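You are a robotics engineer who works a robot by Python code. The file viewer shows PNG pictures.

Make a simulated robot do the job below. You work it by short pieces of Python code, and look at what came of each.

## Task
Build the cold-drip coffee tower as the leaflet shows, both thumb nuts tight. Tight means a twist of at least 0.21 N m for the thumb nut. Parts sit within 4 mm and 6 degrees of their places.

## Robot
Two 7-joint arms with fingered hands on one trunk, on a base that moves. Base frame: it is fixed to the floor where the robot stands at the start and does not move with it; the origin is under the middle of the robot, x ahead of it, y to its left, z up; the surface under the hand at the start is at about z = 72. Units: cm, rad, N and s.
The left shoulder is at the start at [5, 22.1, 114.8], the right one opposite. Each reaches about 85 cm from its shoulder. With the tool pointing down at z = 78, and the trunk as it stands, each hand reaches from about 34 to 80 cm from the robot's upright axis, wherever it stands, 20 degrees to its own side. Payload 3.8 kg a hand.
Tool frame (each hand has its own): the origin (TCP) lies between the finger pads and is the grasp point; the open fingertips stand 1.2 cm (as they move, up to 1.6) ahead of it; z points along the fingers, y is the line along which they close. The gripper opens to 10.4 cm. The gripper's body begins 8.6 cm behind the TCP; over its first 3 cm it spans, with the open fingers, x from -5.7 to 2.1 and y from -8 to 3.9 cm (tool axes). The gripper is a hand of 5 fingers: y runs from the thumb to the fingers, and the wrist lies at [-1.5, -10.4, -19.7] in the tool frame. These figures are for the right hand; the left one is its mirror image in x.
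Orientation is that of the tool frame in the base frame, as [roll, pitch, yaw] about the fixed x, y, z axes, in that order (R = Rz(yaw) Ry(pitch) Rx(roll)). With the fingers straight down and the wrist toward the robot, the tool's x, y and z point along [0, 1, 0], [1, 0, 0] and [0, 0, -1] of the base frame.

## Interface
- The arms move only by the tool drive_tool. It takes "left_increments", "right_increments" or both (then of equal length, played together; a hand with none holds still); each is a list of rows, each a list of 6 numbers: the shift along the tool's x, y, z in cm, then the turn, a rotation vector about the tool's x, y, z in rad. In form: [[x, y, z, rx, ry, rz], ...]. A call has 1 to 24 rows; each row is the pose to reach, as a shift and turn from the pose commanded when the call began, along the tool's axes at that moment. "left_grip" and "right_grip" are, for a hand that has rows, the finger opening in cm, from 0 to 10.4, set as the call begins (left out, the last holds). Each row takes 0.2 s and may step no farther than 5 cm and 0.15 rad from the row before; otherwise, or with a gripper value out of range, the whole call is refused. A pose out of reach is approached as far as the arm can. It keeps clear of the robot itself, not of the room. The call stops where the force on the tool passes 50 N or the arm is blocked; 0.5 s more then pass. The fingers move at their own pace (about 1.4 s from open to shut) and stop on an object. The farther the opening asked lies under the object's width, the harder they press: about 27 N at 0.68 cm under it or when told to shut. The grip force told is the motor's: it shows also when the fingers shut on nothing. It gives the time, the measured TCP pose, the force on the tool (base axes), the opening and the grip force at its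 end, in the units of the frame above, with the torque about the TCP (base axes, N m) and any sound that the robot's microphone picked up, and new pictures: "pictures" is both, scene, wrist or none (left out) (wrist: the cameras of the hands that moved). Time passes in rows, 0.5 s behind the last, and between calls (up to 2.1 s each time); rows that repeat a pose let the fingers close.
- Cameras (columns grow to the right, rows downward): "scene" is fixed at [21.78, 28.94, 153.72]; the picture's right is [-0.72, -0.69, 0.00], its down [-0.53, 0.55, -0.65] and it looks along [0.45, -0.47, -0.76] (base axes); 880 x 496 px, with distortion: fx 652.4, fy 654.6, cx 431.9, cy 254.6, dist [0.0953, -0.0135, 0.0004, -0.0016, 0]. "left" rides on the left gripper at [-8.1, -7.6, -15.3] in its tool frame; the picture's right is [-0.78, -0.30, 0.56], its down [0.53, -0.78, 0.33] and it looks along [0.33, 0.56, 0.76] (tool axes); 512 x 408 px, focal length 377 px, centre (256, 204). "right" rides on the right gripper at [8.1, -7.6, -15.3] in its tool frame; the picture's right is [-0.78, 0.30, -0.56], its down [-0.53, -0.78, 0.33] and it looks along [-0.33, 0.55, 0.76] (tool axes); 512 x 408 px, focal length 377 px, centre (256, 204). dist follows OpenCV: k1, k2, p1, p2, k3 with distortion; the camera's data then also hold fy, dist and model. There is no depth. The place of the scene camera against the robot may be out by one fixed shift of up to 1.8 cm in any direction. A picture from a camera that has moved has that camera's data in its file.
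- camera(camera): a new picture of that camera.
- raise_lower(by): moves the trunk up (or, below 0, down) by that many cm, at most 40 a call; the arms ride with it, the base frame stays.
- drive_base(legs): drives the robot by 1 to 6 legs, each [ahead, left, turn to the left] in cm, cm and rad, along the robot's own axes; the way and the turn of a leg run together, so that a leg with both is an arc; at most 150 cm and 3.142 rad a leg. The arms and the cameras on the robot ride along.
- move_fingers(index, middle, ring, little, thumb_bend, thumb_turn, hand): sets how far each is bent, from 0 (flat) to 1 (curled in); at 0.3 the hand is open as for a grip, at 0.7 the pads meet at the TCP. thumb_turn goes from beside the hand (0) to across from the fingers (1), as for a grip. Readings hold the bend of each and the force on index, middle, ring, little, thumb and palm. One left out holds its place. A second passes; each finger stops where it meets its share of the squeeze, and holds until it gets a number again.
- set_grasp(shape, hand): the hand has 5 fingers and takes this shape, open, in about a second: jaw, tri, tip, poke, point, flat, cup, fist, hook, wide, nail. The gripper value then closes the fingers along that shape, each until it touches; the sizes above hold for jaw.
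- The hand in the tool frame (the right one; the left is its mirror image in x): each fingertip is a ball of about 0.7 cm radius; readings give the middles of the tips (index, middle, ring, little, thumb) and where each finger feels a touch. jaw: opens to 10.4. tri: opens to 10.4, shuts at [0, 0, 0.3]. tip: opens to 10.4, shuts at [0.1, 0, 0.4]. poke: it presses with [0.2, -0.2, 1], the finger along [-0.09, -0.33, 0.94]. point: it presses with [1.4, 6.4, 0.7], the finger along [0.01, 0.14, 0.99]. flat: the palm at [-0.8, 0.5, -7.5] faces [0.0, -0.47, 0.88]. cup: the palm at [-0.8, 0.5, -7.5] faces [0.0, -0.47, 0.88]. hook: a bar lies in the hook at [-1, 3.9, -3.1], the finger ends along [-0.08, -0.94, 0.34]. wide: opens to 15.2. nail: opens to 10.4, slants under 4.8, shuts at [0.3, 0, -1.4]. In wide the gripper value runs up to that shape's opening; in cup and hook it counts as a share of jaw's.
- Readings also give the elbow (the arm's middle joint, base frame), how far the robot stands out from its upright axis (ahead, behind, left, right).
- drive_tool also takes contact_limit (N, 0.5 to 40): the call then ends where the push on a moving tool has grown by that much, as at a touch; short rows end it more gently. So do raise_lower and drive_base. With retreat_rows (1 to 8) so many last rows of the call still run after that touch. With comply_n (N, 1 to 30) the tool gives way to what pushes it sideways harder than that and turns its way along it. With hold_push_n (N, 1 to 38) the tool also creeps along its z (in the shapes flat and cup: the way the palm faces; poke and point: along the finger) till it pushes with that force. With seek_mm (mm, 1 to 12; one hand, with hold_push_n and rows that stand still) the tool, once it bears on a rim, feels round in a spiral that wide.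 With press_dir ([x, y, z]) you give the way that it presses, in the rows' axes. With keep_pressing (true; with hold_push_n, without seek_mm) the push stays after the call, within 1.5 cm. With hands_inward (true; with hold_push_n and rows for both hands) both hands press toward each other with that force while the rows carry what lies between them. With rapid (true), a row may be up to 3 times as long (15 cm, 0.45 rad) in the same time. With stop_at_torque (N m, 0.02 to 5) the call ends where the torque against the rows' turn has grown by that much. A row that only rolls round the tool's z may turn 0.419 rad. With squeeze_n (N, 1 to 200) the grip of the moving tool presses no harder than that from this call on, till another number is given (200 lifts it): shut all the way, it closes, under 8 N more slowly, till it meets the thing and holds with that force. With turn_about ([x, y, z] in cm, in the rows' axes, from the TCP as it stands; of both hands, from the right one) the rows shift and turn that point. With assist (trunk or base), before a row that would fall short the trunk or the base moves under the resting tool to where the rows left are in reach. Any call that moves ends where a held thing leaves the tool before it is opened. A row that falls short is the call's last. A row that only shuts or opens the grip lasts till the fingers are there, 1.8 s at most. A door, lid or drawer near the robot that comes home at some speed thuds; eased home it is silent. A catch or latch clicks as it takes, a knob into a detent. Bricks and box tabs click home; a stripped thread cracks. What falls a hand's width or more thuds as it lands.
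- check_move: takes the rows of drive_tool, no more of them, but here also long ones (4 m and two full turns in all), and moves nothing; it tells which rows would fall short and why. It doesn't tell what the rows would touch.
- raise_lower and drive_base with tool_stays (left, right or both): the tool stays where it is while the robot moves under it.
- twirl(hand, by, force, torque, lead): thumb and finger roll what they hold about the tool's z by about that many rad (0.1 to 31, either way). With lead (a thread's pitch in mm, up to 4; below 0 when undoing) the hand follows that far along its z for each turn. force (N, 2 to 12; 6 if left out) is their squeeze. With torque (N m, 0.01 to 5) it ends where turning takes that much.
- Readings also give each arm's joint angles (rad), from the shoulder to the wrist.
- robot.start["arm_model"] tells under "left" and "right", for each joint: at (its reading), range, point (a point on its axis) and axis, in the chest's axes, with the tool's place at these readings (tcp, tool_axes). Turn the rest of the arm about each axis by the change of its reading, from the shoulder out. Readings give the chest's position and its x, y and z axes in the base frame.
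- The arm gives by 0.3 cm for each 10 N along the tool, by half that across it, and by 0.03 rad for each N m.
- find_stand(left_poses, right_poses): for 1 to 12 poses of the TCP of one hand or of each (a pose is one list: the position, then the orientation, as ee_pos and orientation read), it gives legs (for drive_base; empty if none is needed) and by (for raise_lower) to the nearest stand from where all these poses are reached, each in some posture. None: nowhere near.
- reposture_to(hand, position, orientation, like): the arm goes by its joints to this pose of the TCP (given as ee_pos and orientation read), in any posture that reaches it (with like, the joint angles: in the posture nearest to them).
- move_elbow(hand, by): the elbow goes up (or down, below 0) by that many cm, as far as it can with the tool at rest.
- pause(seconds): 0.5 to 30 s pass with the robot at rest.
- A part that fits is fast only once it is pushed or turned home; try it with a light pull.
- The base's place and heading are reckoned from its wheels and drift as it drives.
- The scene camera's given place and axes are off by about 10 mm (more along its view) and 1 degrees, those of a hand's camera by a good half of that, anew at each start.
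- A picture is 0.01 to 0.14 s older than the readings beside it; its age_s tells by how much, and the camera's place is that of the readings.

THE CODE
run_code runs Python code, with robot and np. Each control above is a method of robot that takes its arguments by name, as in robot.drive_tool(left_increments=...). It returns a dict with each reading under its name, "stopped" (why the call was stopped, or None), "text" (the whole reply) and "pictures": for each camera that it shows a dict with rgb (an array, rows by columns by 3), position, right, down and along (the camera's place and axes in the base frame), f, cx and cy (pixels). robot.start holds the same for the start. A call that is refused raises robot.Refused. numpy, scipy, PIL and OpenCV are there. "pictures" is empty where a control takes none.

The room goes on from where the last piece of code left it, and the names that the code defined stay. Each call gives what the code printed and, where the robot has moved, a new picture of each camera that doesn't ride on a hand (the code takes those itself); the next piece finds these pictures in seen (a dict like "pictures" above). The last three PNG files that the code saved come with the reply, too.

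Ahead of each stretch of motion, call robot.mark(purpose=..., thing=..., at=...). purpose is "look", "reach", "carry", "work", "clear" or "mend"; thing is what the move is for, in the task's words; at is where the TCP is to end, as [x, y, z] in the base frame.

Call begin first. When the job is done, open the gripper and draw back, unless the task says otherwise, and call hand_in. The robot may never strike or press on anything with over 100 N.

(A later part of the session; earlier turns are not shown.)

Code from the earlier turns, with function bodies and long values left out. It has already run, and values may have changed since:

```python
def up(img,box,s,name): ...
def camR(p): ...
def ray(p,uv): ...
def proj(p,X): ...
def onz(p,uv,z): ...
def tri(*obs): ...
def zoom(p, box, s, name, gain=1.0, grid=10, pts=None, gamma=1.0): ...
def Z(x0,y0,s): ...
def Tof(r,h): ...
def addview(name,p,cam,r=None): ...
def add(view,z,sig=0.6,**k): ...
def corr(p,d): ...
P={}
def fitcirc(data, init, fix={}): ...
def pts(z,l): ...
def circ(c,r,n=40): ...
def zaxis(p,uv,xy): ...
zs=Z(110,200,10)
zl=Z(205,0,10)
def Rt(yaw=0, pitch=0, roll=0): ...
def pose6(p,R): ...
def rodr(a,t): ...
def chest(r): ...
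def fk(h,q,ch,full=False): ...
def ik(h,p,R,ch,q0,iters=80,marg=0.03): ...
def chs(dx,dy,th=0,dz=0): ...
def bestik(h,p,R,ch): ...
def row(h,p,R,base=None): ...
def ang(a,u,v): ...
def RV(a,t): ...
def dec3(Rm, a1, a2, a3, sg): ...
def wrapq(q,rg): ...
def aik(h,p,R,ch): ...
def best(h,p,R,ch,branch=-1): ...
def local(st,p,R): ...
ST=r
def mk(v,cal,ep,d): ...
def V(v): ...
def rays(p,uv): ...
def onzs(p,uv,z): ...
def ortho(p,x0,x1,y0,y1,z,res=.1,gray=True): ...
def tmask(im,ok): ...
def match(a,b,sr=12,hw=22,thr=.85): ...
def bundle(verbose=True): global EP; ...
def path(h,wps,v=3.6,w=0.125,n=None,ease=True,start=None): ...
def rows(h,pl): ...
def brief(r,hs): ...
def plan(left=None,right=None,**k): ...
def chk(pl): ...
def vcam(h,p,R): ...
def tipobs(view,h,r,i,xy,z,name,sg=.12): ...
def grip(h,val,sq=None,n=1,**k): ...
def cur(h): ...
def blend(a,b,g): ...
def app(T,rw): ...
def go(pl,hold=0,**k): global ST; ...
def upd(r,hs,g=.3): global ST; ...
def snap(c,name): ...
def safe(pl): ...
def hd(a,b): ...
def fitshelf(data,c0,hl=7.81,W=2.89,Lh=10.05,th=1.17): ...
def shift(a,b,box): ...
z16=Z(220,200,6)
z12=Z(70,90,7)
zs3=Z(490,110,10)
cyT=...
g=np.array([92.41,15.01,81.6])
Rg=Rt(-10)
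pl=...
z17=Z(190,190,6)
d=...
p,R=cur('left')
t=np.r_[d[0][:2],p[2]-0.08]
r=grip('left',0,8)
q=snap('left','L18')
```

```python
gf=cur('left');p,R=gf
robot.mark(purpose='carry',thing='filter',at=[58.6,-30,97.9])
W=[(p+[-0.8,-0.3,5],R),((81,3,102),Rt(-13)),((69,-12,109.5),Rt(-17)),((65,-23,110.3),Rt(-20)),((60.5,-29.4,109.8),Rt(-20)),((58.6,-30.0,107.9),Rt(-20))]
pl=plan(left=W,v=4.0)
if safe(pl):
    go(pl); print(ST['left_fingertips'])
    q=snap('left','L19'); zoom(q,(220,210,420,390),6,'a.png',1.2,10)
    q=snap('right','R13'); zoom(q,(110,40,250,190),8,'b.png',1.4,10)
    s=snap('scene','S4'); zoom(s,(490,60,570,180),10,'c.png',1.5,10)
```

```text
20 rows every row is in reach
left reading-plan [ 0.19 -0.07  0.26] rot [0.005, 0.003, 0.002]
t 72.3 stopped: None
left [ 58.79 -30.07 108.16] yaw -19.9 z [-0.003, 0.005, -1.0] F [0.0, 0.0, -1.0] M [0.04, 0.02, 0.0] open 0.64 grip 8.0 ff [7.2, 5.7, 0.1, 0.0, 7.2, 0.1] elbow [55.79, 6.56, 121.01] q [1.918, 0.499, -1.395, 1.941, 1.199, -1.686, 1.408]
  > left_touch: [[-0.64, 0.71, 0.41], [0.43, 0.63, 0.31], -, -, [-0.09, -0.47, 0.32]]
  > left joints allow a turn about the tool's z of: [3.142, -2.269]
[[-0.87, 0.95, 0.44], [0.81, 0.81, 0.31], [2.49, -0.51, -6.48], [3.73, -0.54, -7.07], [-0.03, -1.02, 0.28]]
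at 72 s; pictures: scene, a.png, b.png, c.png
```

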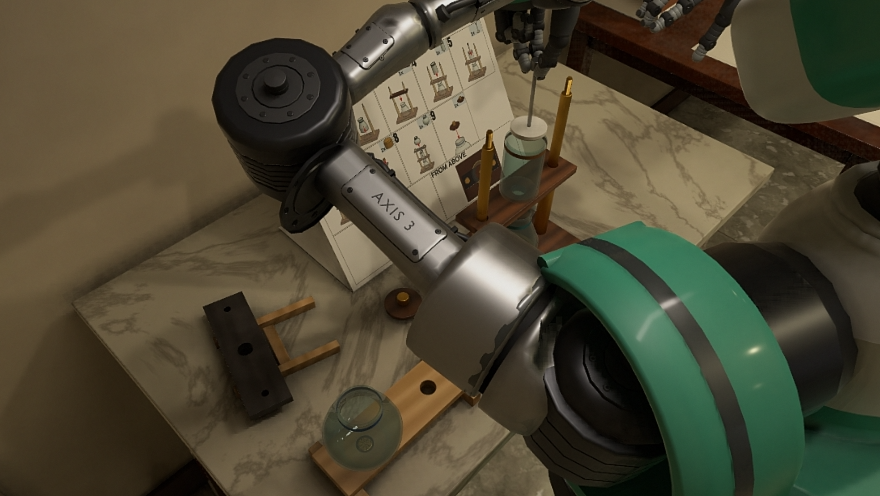

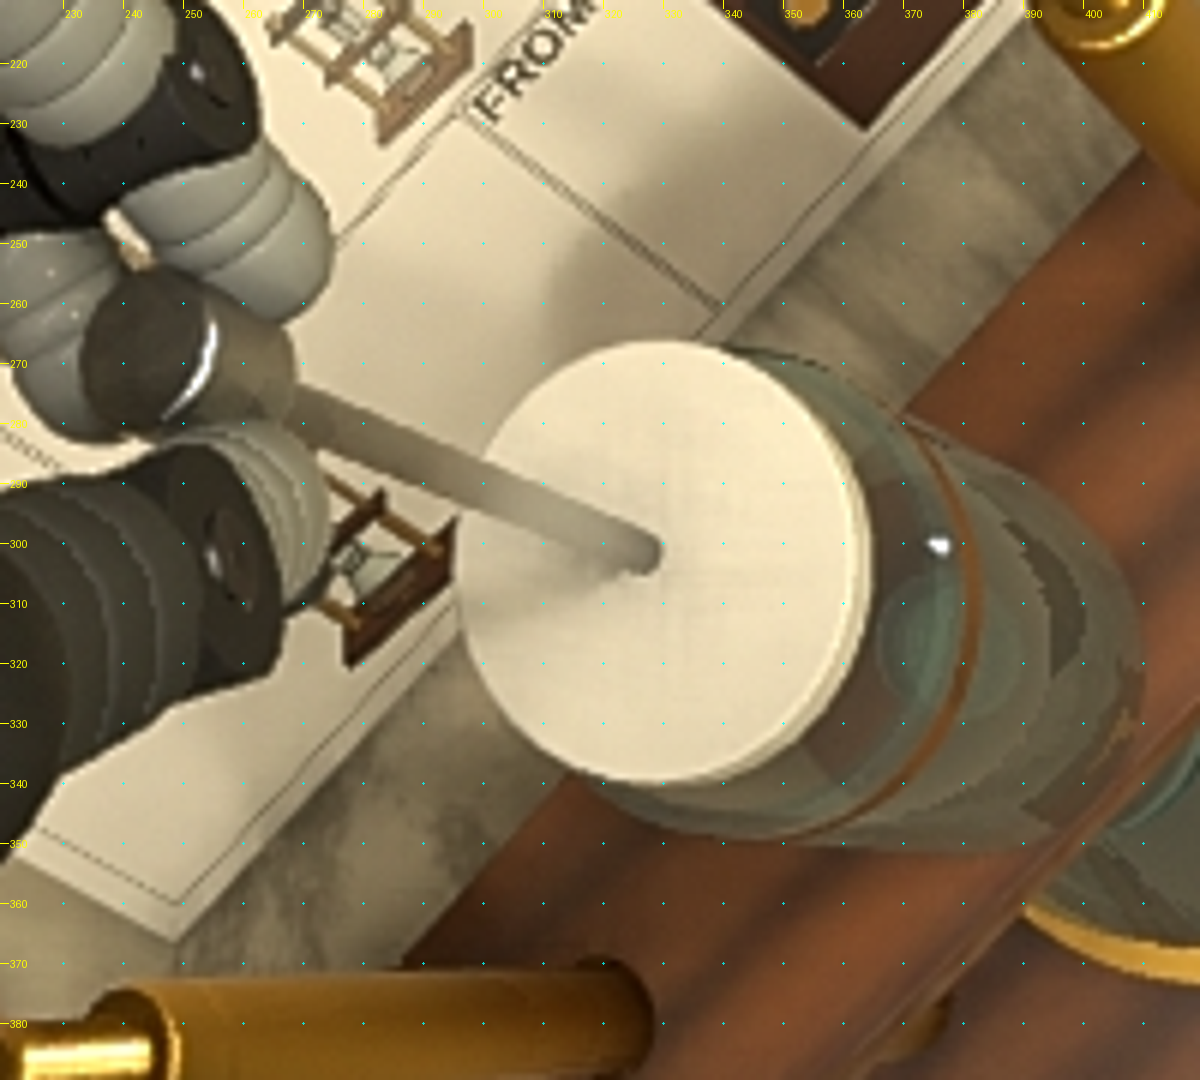

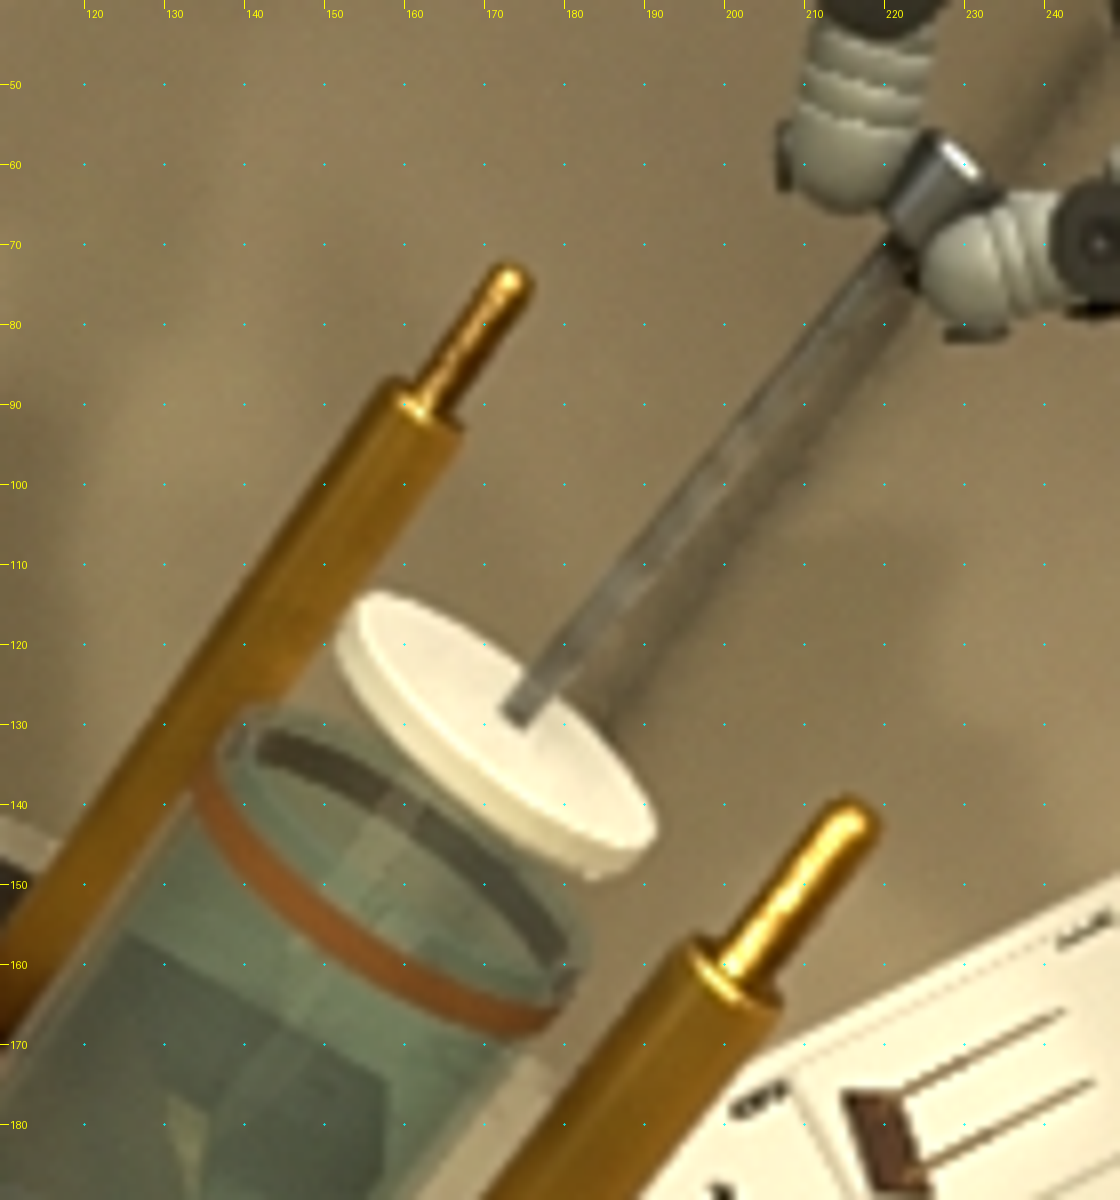

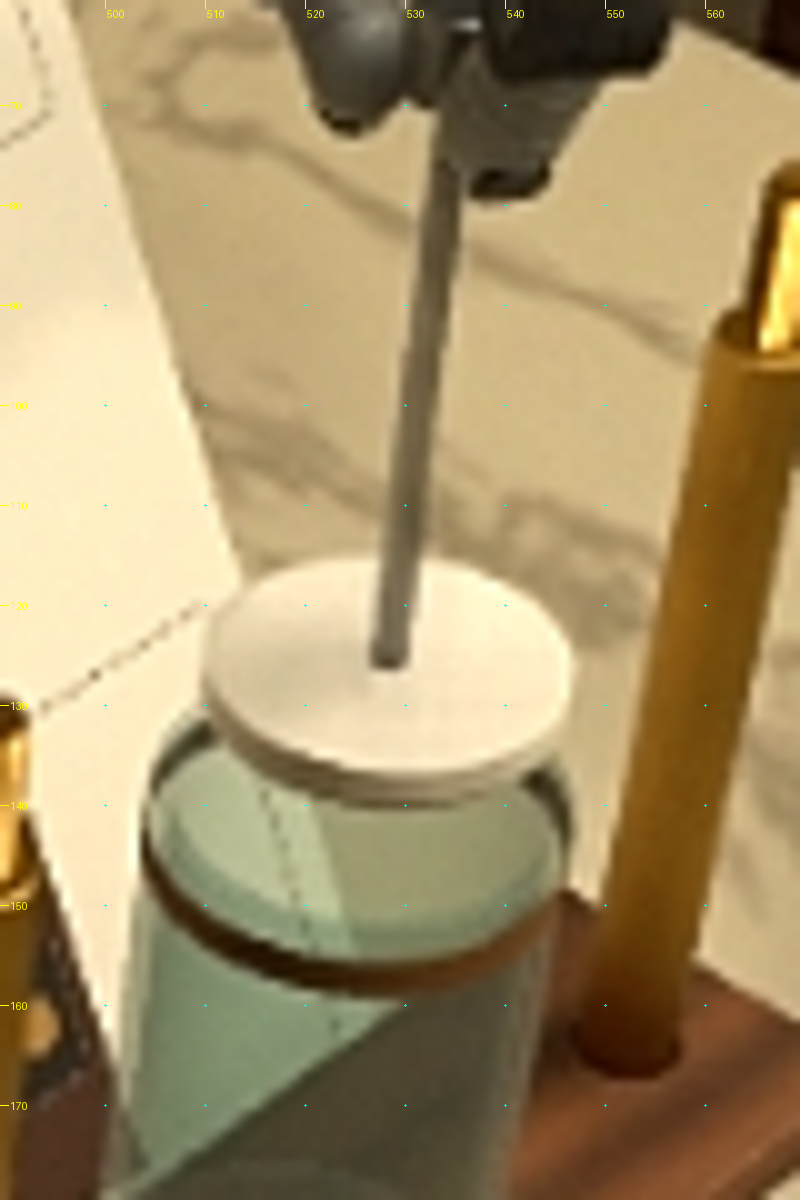

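```python
z19=Z(220,210,6);z13=Z(110,40,8);zs4=Z(490,60,10)
Ld=(V('L19'),pts(z19,[(455,560),(510,405),(660,340),(795,400),(858,560),(805,720),(655,782),(515,720)]))
Rd=(V('R13'),pts(z13,[(353,615),(380,591),(470,630),(580,715),(655,815),(630,848),(530,800),(410,700)]))
Sd=(V('S4'),pts(zs4,[(206,655),(270,585),(390,557),(520,590),(574,670),(520,748),(400,772),(270,742)]))
Lb=(V('L19'),pts(z19,[(745,349),(820,368),(920,440),(965,540),(974,620),(950,710),(880,795),(800,833)]))
Rb=(V('R13'),pts(z13,[(200,785),(240,860),(340,940),(440,1003),(520,1022),(550,940),(450,840),(350,778),(275,746)]))
Sb=(V('S4'),pts(zs4,[(146,850),(190,920),(280,967),(390,981),(490,955),(550,905),(565,820),(540,780),(190,742),(158,778)]))
D=fitcirc([Ld,Rd,Sd],[58.6,-30,99,2.4]);B=fitcirc([Lb,Rb,Sb],[58.6,-30,96.5,2.9]);print(D,B)
for nm,a,b in (('L',Ld,Lb),('R',Rd,Rb),('S',Sd,Sb)):
    d=fitcirc([a],D[0],{2:D[0][2],3:2.41})[0];e=fitcirc([b],B[0],{2:B[0][2],3:2.88})[0]
    v=d[:2]-a[0]['position'][:2];v/=np.linalg.norm(v);n=np.array([v[1],-v[0]])
    print(nm,d,e,'off',d[:2]-e[:2],'perp',n,'%.2f'%((d[:2]-e[:2])@n))
print(cur('left')[0])
```

```text
(array([ 58.39, -30.07,  99.43,   2.37]), 0.134) (array([ 58.5 , -29.97,  96.55,   2.87]), 0.071)
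L [ 58.35 -30.1   99.43   2.41] [ 58.49 -29.93  96.55   2.88] off [-0.14 -0.17] perp [ 0.47 -0.88] 0.08
R [ 58.48 -30.08  99.43   2.41] [ 58.53 -29.99  96.55   2.88] off [-0.05 -0.09] perp [ 0.88 -0.48] 0.00
S [ 58.35 -30.01  99.43   2.41] [ 58.49 -29.98  96.55   2.88] off [-0.15 -0.03] perp [-0.84 -0.54] 0.14
[ 58.7  -30.04 108.04]
at 72 s; pictures: none, as the robot has not moved
```

```python
p,R=cur('left')
t=p+[0.10,0.11,0]
pl={'left_increments':rows('left',[((t[0],t[1],v),R) for v in (107.4,106.4,105.4,103,100.5,98.8,98.2,97.8,97.5,97.2)])}
go(pl,contact_limit=2.5)
q=snap('left','L20'); zoom(q,(170,180,430,408),4.5,'a.png',1.3,10)
q=snap('right','R14'); zoom(q,(70,90,240,260),7,'b.png',1.5,10)
```

```text
left reading-plan [-0.1  -0.23  0.9 ] rot [0.002, 0.004, 0.001]
t 77.2 stopped: stopped in row 9 (left hand): the force on the tool changed by as much as was asked; the commanded pose now lies on the row's line, as far along as the tool got
left [ 58.7  -30.16  98.1 ] yaw -19.9 z [-0.005, 0.005, -1.0] F [-0.1, 0.7, 0.1] M [0.02, 0.04, 0.01] open 0.45 grip 7.9 ff [7.0, 5.5, 0.0, 0.0, 7.8, 0.1] elbow [56.03, 7.19, 116.3] q [1.765, 0.529, -1.532, 2.019, 1.002, -1.573, 1.506]
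  > left_touch: [[-0.56, 0.66, 0.38], [0.45, 0.61, 0.34], -, -, [-0.17, -0.5, 0.39]]
  > left joints allow a turn about the tool's z of: [4.014, -1.92]
  > stopped in row 9 (left hand): the force on the tool changed by as much as was asked; the commanded pose now lies on the row's line, as far along as the tool got
at 77 s; pictures: scene, a.png, b.png
```

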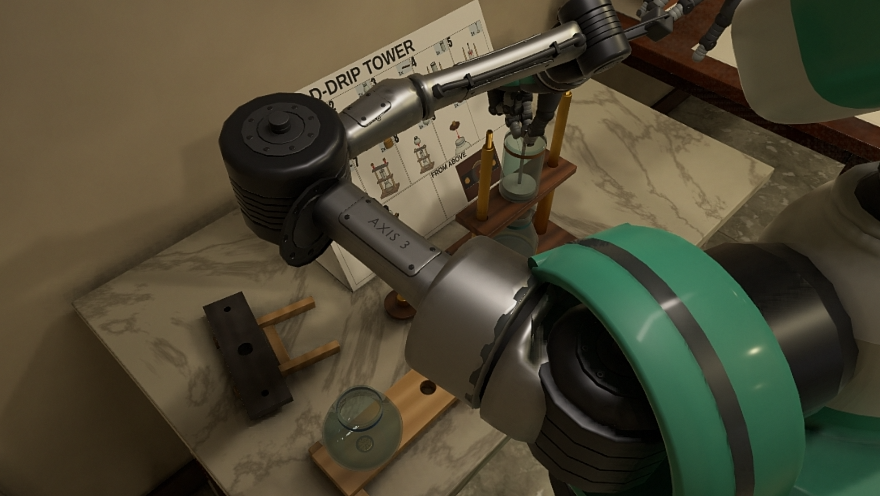

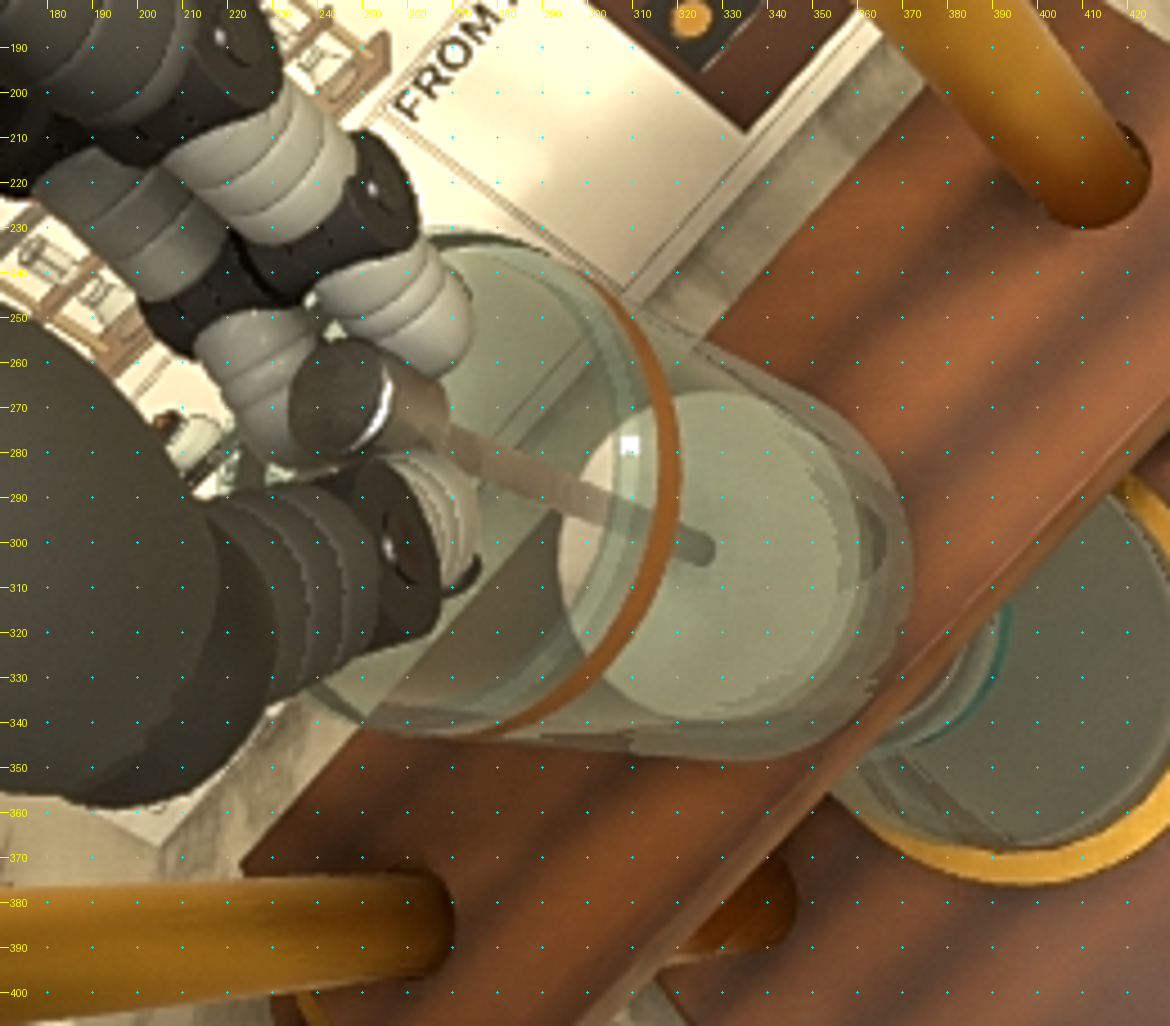

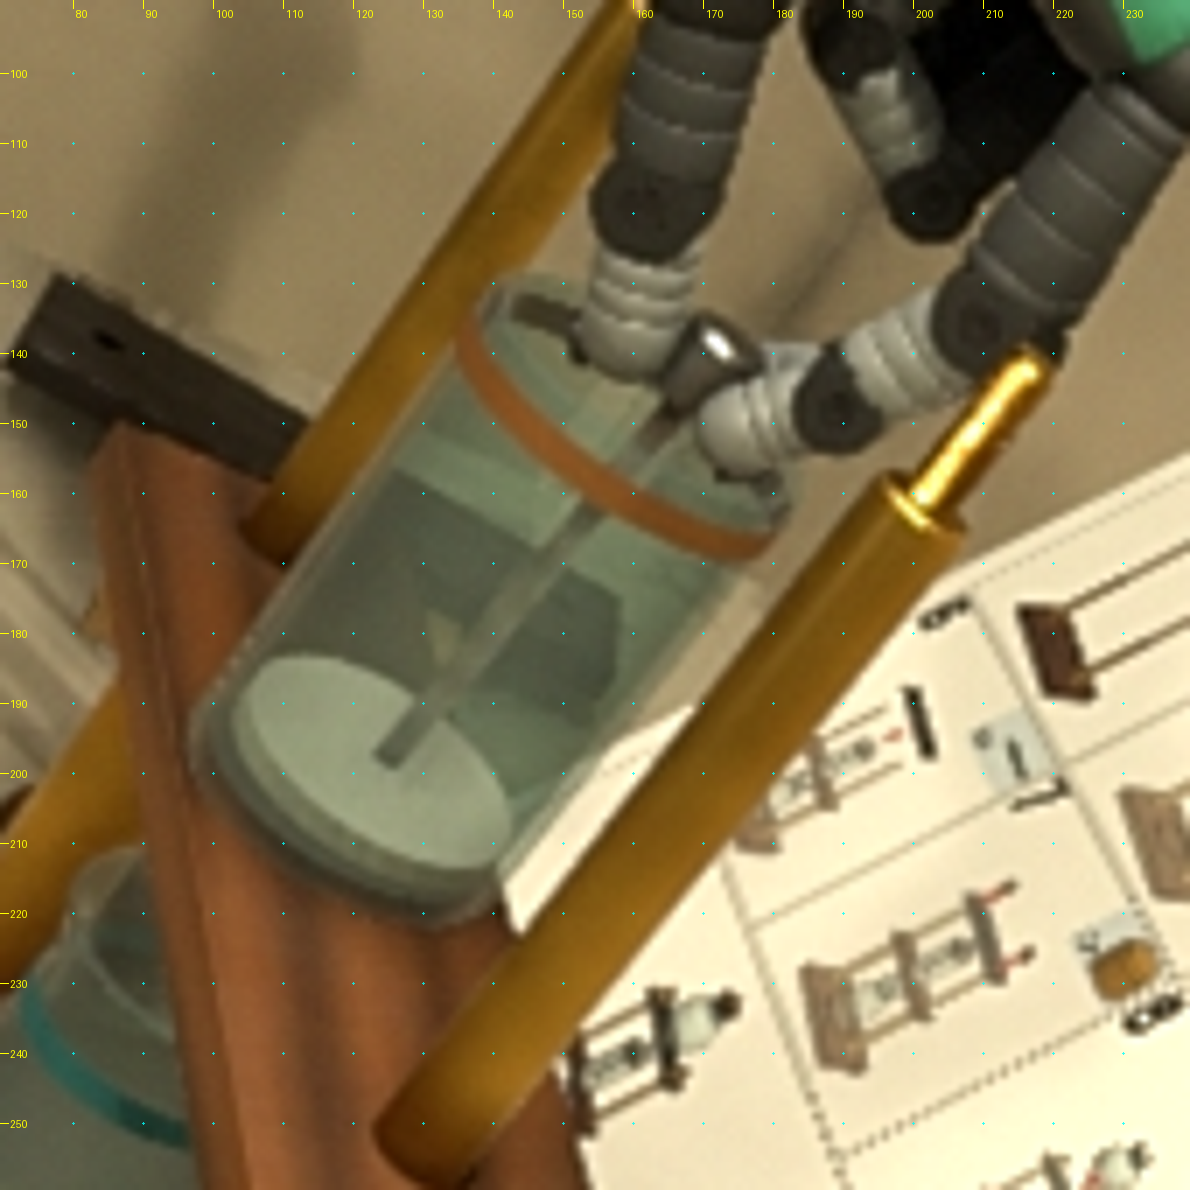

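```python
p,R=cur('left')
robot.mark(purpose='reach',thing='dark shelf',at=[73.57,9.16,74.45])
W=[(p+[0,0,4],R),((60.5,-27,106.3),Rt(-24)),((64,-18,107),Rt(-42)),((70,-1,98),Rt(-80)),((73.2,8.3,88),Rt(-103)),((73.57,9.16,83),Rt(-106.7))]
pl=plan(left=W,v=4.4,w=.14); pl['left_increments']=[[0]*6]*1+pl['left_increments']
if safe(pl):
    go(pl,left_grip=2.1); print(ST['left_fingertips'])
    q=snap('left','L21'); zoom(q,(150,100,512,408),3.5,'a.png',1.7,20,pts=proj(q,[P[n] for n in 'dhn dhc dhf dnl dnr dfl dfr'.split()]))
    q=snap('right','R15'); zoom(q,(70,90,240,260),7,'b.png',1.5,10)
    s=snap('scene','S5'); zoom(s,(490,110,570,210),10,'c.png',1.8,10)
```

```text
17 rows every row is in reach
left reading-plan [ 0.13  0.18 -0.11] rot [-0.002, -0.004, 0.005]
t 81.9 stopped: None
left [73.7   9.34 82.89] yaw -106.4 z [0.004, -0.002, -1.0] F [0.6, 0.1, 0.5] M [0.0, 0.0, -0.05] open 1.97 grip 0.2 ff [0.0, 0.0, 0.0, 0.0, 0.0, 0.0] elbow [47.08, 26.39, 110.39] q [1.286, 1.255, -1.384, 1.218, 2.189, -1.346, -1.691]
  > left joints allow a turn about the tool's z of: [1.571, -1.222]
[[-0.9, 1.72, 0.43], [0.81, 1.69, 0.36], [2.46, -0.7, -5.5], [3.56, -0.83, -6.18], [0.06, -1.94, 0.31]]
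at 82 s; pictures: scene, a.png, b.png, c.png
```

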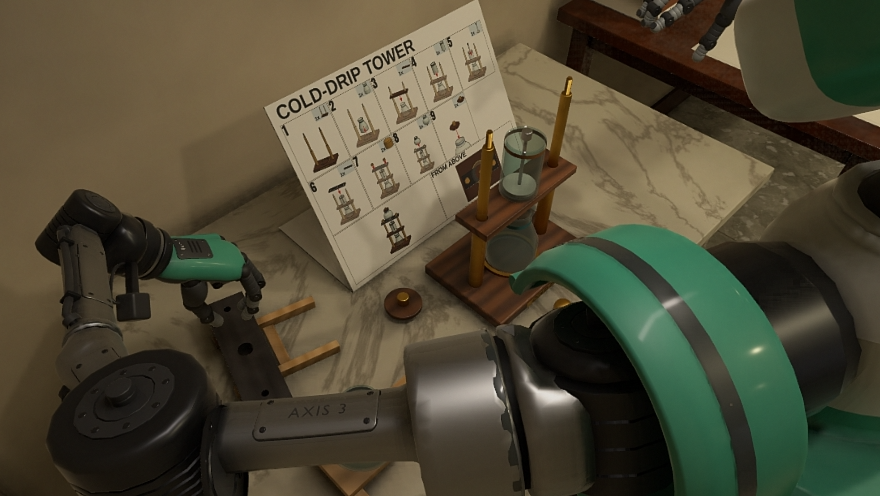

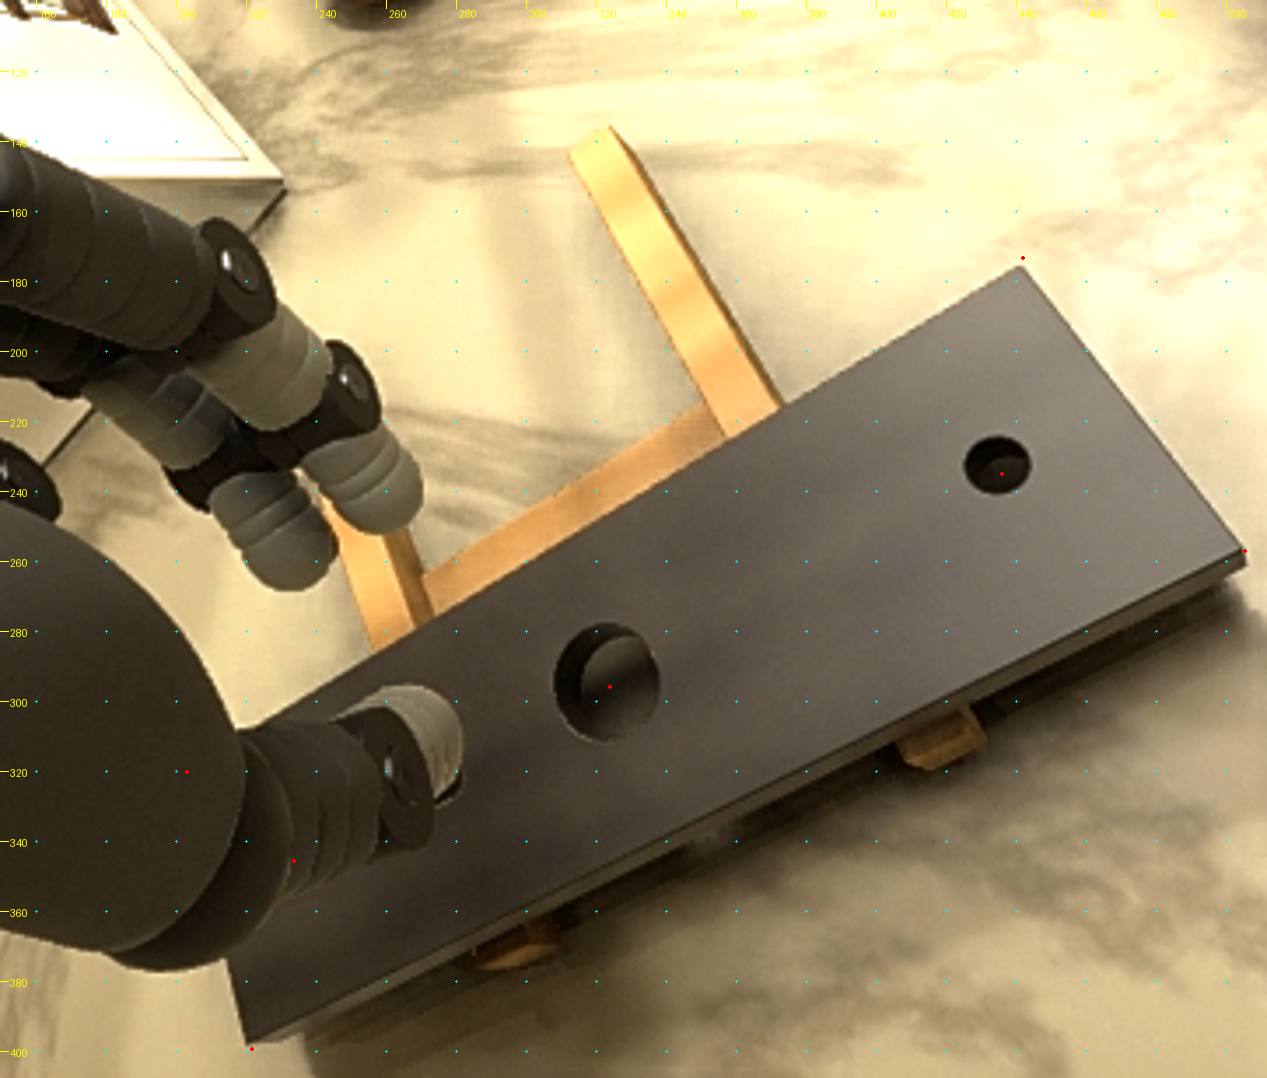

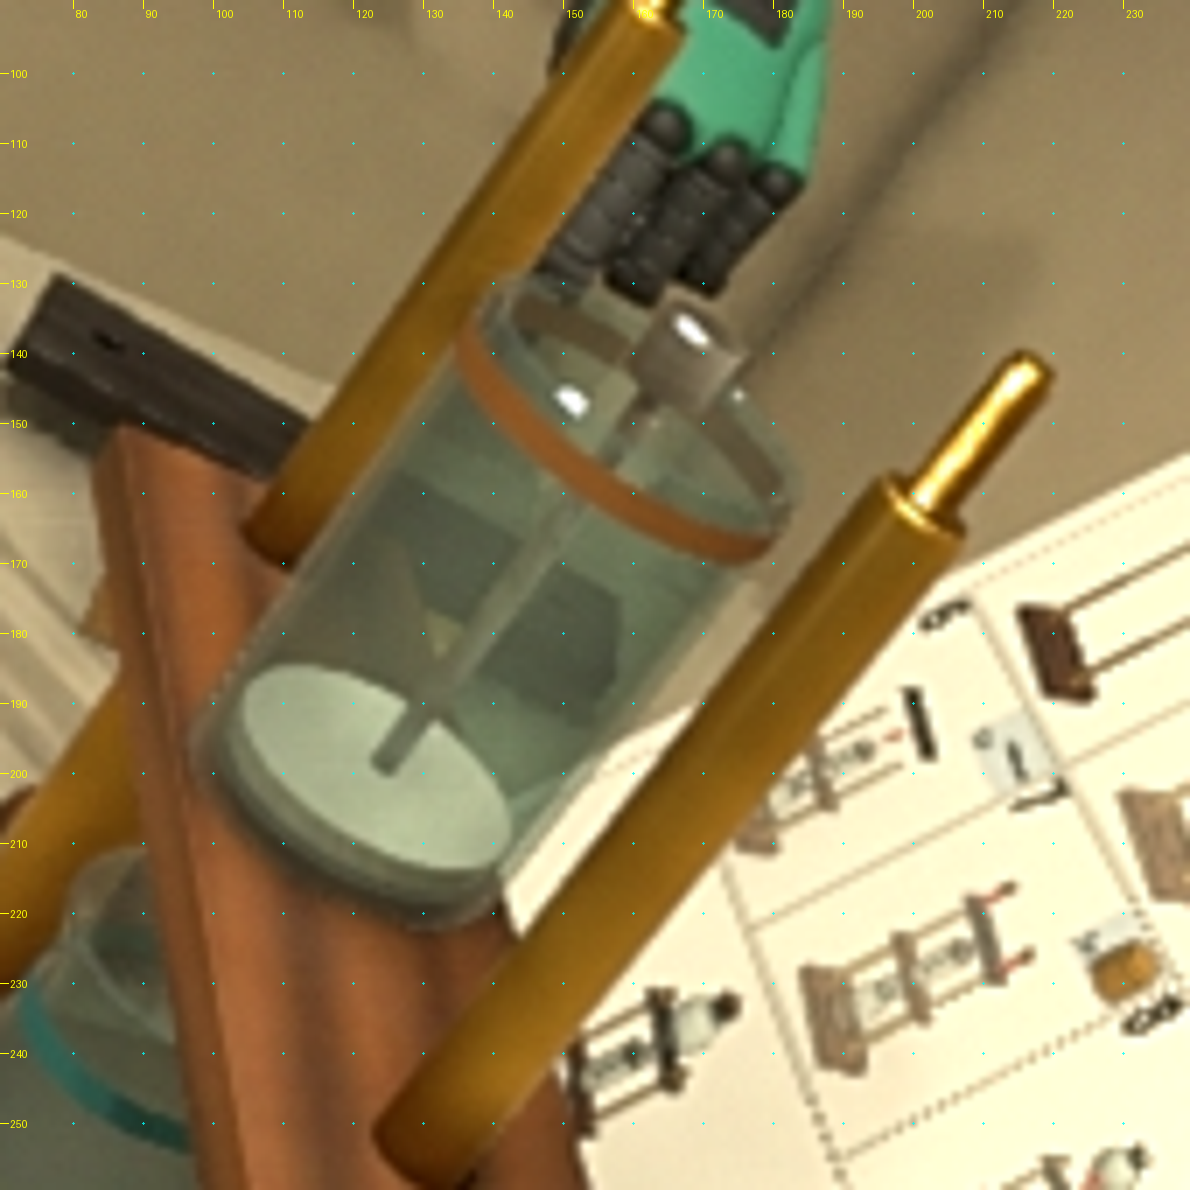

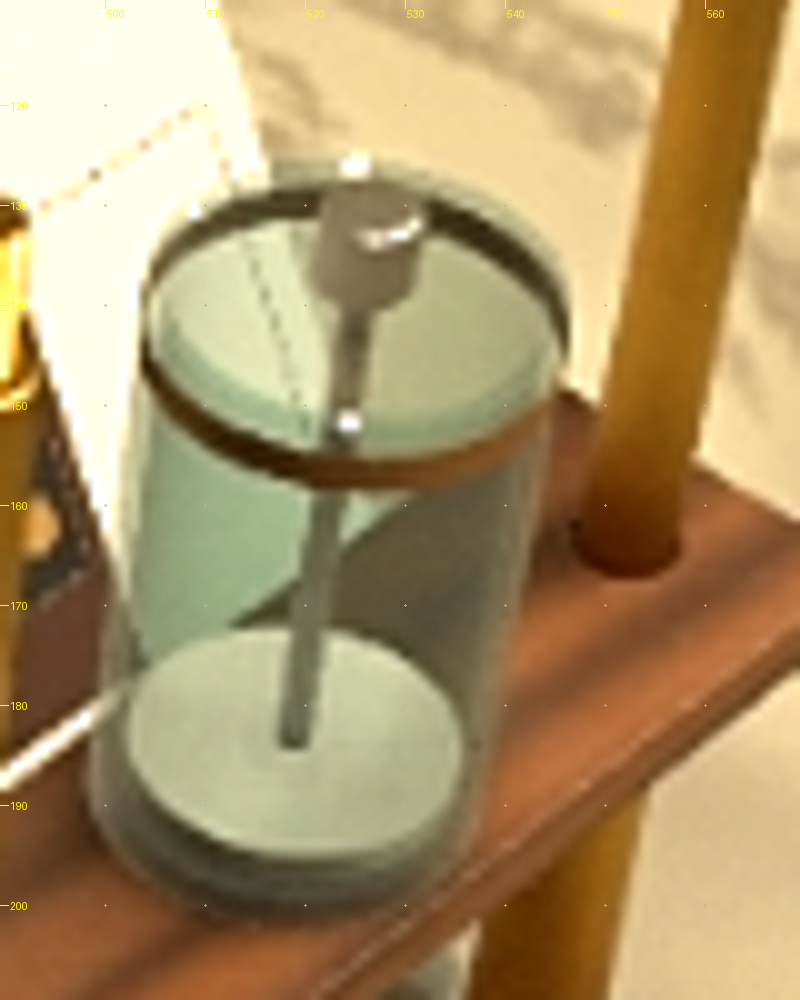

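```python
z=Z(150,100,3.5);q=V('L21');zb_=74.73
c=onz(q,z(607,682),zb_);hn=onz(q,z(997,465),zb_);a,b,cc=[onz(q,z(*xy),zb_) for xy in [(1020,265),(1241,547),(247,1043)]]
print(c,hn,np.linalg.norm(c-hn),np.degrees(np.arctan2(*(c-hn)[1::-1])),np.degrees(np.arctan2(*(cc-b)[1::-1])),np.linalg.norm(cc-b),np.linalg.norm(a-b))
print('hole r',fitcirc([(q,pts(z,[(963,465),(997,436),(1032,465),(997,494)]))],[66,11,74.7,.5],{2:zb_})[0],fitcirc([(q,pts(z,[(553,682),(607,622),(661,682),(607,742)]))],[73,9,74.7,1],{2:zb_})[0])
print('disc in cylinder',tri((V('R15'),z12(382,767)),(V('S5'),zs3(294,742))),'knob top',tri((V('R15'),z12(708,333)),(V('S5'),zs3(372,212))))
yaw=np.degrees(np.arctan2(*(cc-b)[1::-1]))-90
g=np.r_[c[:2],74.42];Rg=Rt(yaw)
pl={'left_increments':rows('left',[(g+[0,0,d],Rg) for d in (7.4,5.6,3.8,2.2,0.9,0.25,0)])}
r=go(pl,left_grip=7.4)
if np.linalg.norm(r['left_wrist_force'])<2.5:
    grip('left',0,18)
q=snap('left','L22'); zoom(q,(150,60,512,408),3.5,'a.png',1.7,20)
```

```text
[73.56  9.04 74.73] [66.07 11.27 74.73] 7.817003120532857 -16.549839483539667 -16.659364134286967 19.998874383648783 5.730668239009046
hole r [66.06 11.26 74.73  0.51] [73.57  9.01 74.73  1.09]
disc in cylinder (array([ 58.59, -30.06,  89.3 ]), [0.05, 0.05]) knob top (array([ 58.66, -30.12,  98.51]), [0.07, 0.07])
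left reading-plan [ 0.04 -0.13 -0.16] rot [-0.002, -0.001, 0.005]
t 83.7 stopped: None
left [73.6   8.91 74.26] yaw -106.4 z [0.001, -0.002, -1.0] F [0.5, -0.2, 0.7] M [-0.01, -0.03, 0.01] open 7.62 grip 0.0 ff [0.1, 0.0, 0.0, 0.0, 0.0, 0.0] elbow [48.45, 24.36, 107.87] q [1.187, 1.134, -1.464, 1.054, 2.257, -1.232, -1.845]
  > left joints allow a turn about the tool's z of: [1.396, -1.047]
left reading-plan [ 0.04 -0.1  -0.09] rot [-0.001, -0.001, 0.003]
t 85.6 stopped: None
left [73.61  8.9  74.28] yaw -106.4 z [0.001, -0.002, -1.0] F [-0.4, -0.7, 0.0] M [0.01, -0.02, 0.01] open 4.95 grip 18.2 ff [8.8, 9.2, 0.0, 0.0, 18.1, 0.0] elbow [48.45, 24.36, 107.87] q [1.187, 1.134, -1.464, 1.056, 2.257, -1.232, -1.845]
  > left_mean force: [-0.26, 0.19, 0.26]
  > left_touch: [[-0.88, 2.47, 0.38], [0.85, 2.51, 0.36], -, -, [-0.02, -3.21, 0.26]]
  > right_mean force: [-0.19, -0.13, -0.04]
  > left joints allow a turn about the tool's z of: [1.396, -1.047]
[[-0.88, 3.05, 0.4], [0.87, 3.04, 0.42], [2.52, -0.82, -6.12], [3.6, -0.82, -6.77], [0.03, -3.77, 0.27]]
at 86 s; pictures: scene, a.png
```

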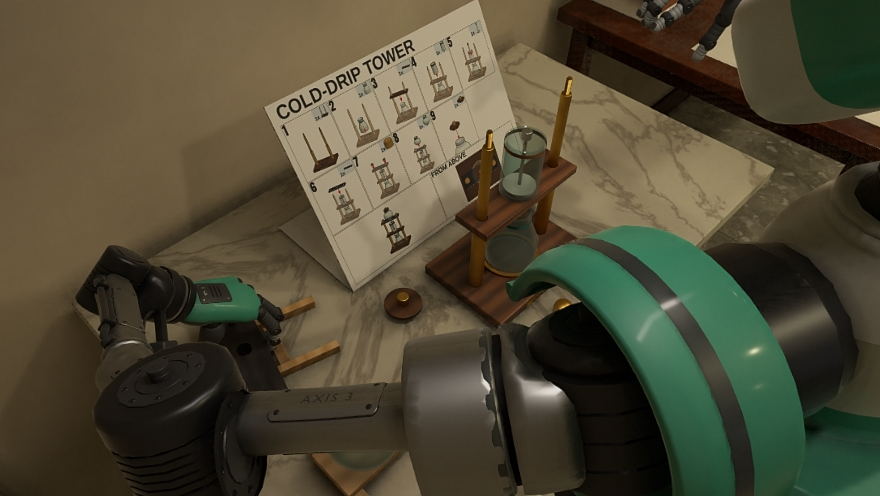

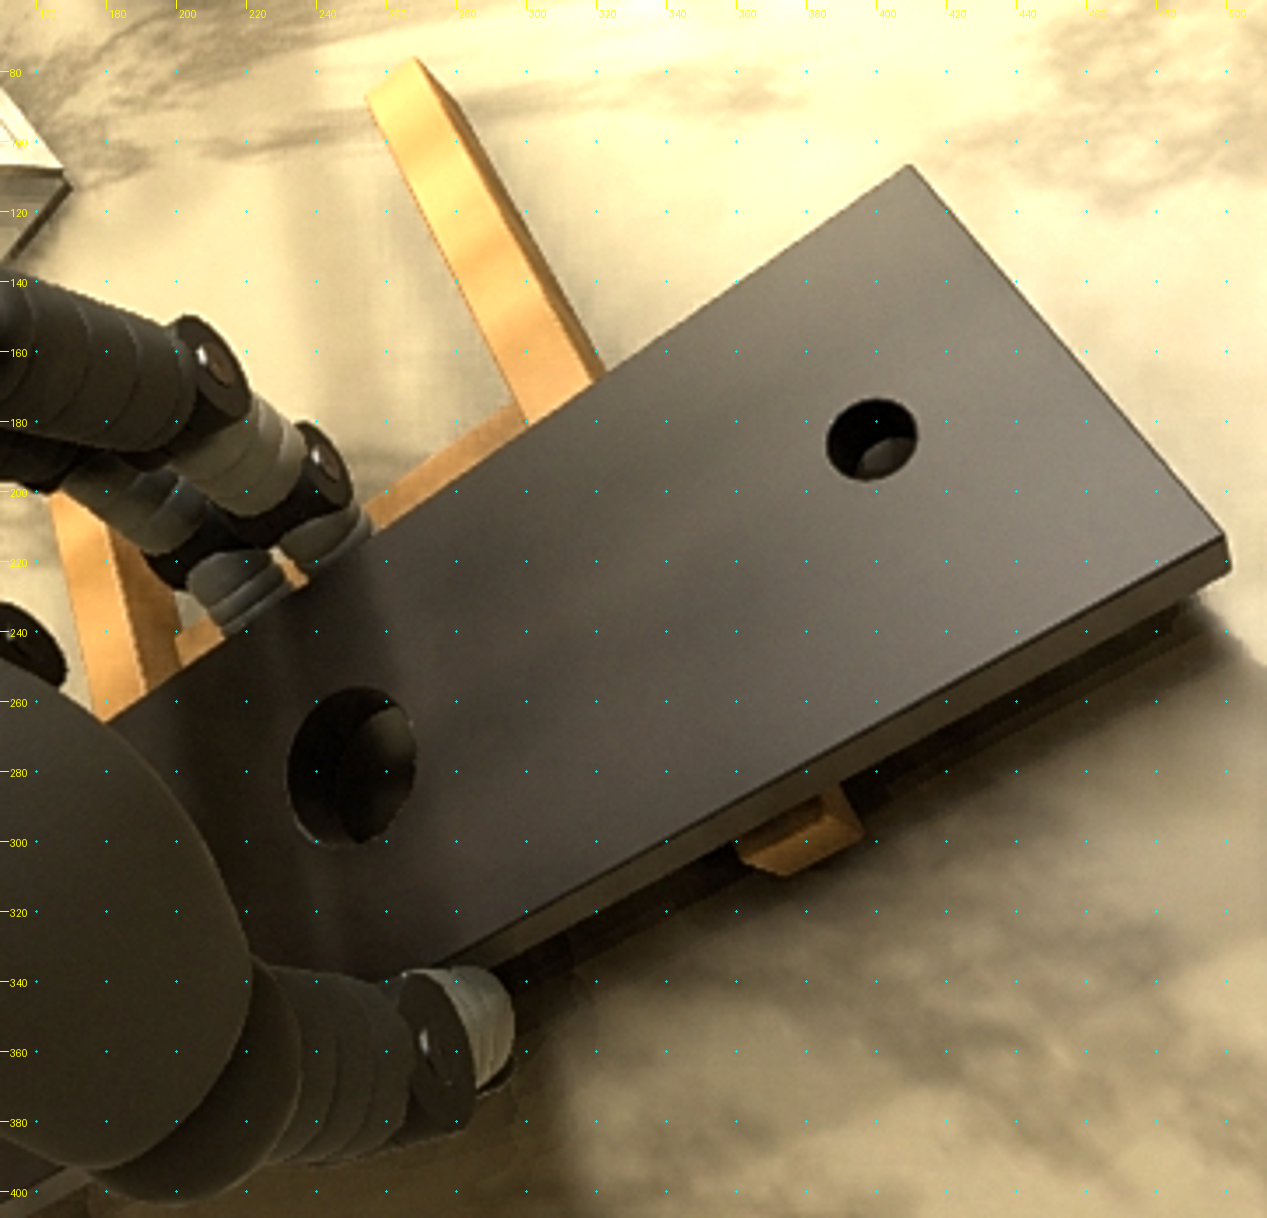

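```python
gd=cur('left')
robot.mark(purpose='carry',thing='dark shelf',at=[58.85,-29.9,101.2])
W=[(gd[0]+[0,0,5],gd[1]),((71,3,94),Rt(-86)),((65.5,-9,105),Rt(-52)),((60.8,-22,107.3),Rt(-16)),((58.9,-29.5,106.0),Rt(-1.5)),((58.85,-29.9,104.2),Rt(-1.0))]
pl=plan(left=W,v=4.0,w=.13)
if safe(pl):
    go(pl); print(ST['left_fingertips'])
    q=snap('left','L23'); zoom(q,(150,60,512,408),3.5,'a.png',1.6,20,pts=proj(q,[P[n] for n in 'pLt pRt pL2 pR2'.split()]))
    q=snap('right','R16'); zoom(q,(120,10,290,200),7,'b.png',1.9,10,pts=proj(q,[P[n] for n in 'pLt pRt pL2 pR2'.split()]))
    s=snap('scene','S6'); zoom(s,(455,45,610,165),8,'c.png',2.2,10,pts=proj(s,[P['pLt'],P['pRt']]))
```

```text
19 rows every row is in reach
left reading-plan [-0.16  0.07  0.13] rot [-0.001, -0.007, -0.007]
t 90.1 stopped: None
left [ 58.69 -29.83 104.33] yaw -1.4 z [0.007, -0.001, -1.0] F [1.4, 0.9, -1.8] M [-0.01, 0.01, -0.04] open 4.87 grip 18.1 ff [8.8, 9.3, 0.0, 0.0, 18.0, 0.1] elbow [55.47, 3.91, 121.84] q [1.955, 0.417, -1.546, 1.922, 1.189, -1.775, 1.78]
  > left_touch: [[-0.95, 2.51, 0.46], [0.81, 2.52, 0.44], -, -, [0.04, -3.28, 0.26]]
  > left joints allow a turn about the tool's z of: [4.189, -1.92]
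[[-0.9, 2.98, 0.37], [0.88, 2.94, 0.34], [2.52, -0.46, -6.5], [3.65, -0.58, -6.98], [0.03, -3.77, 0.27]]
at 90 s; pictures: scene, a.png, b.png, c.png
```

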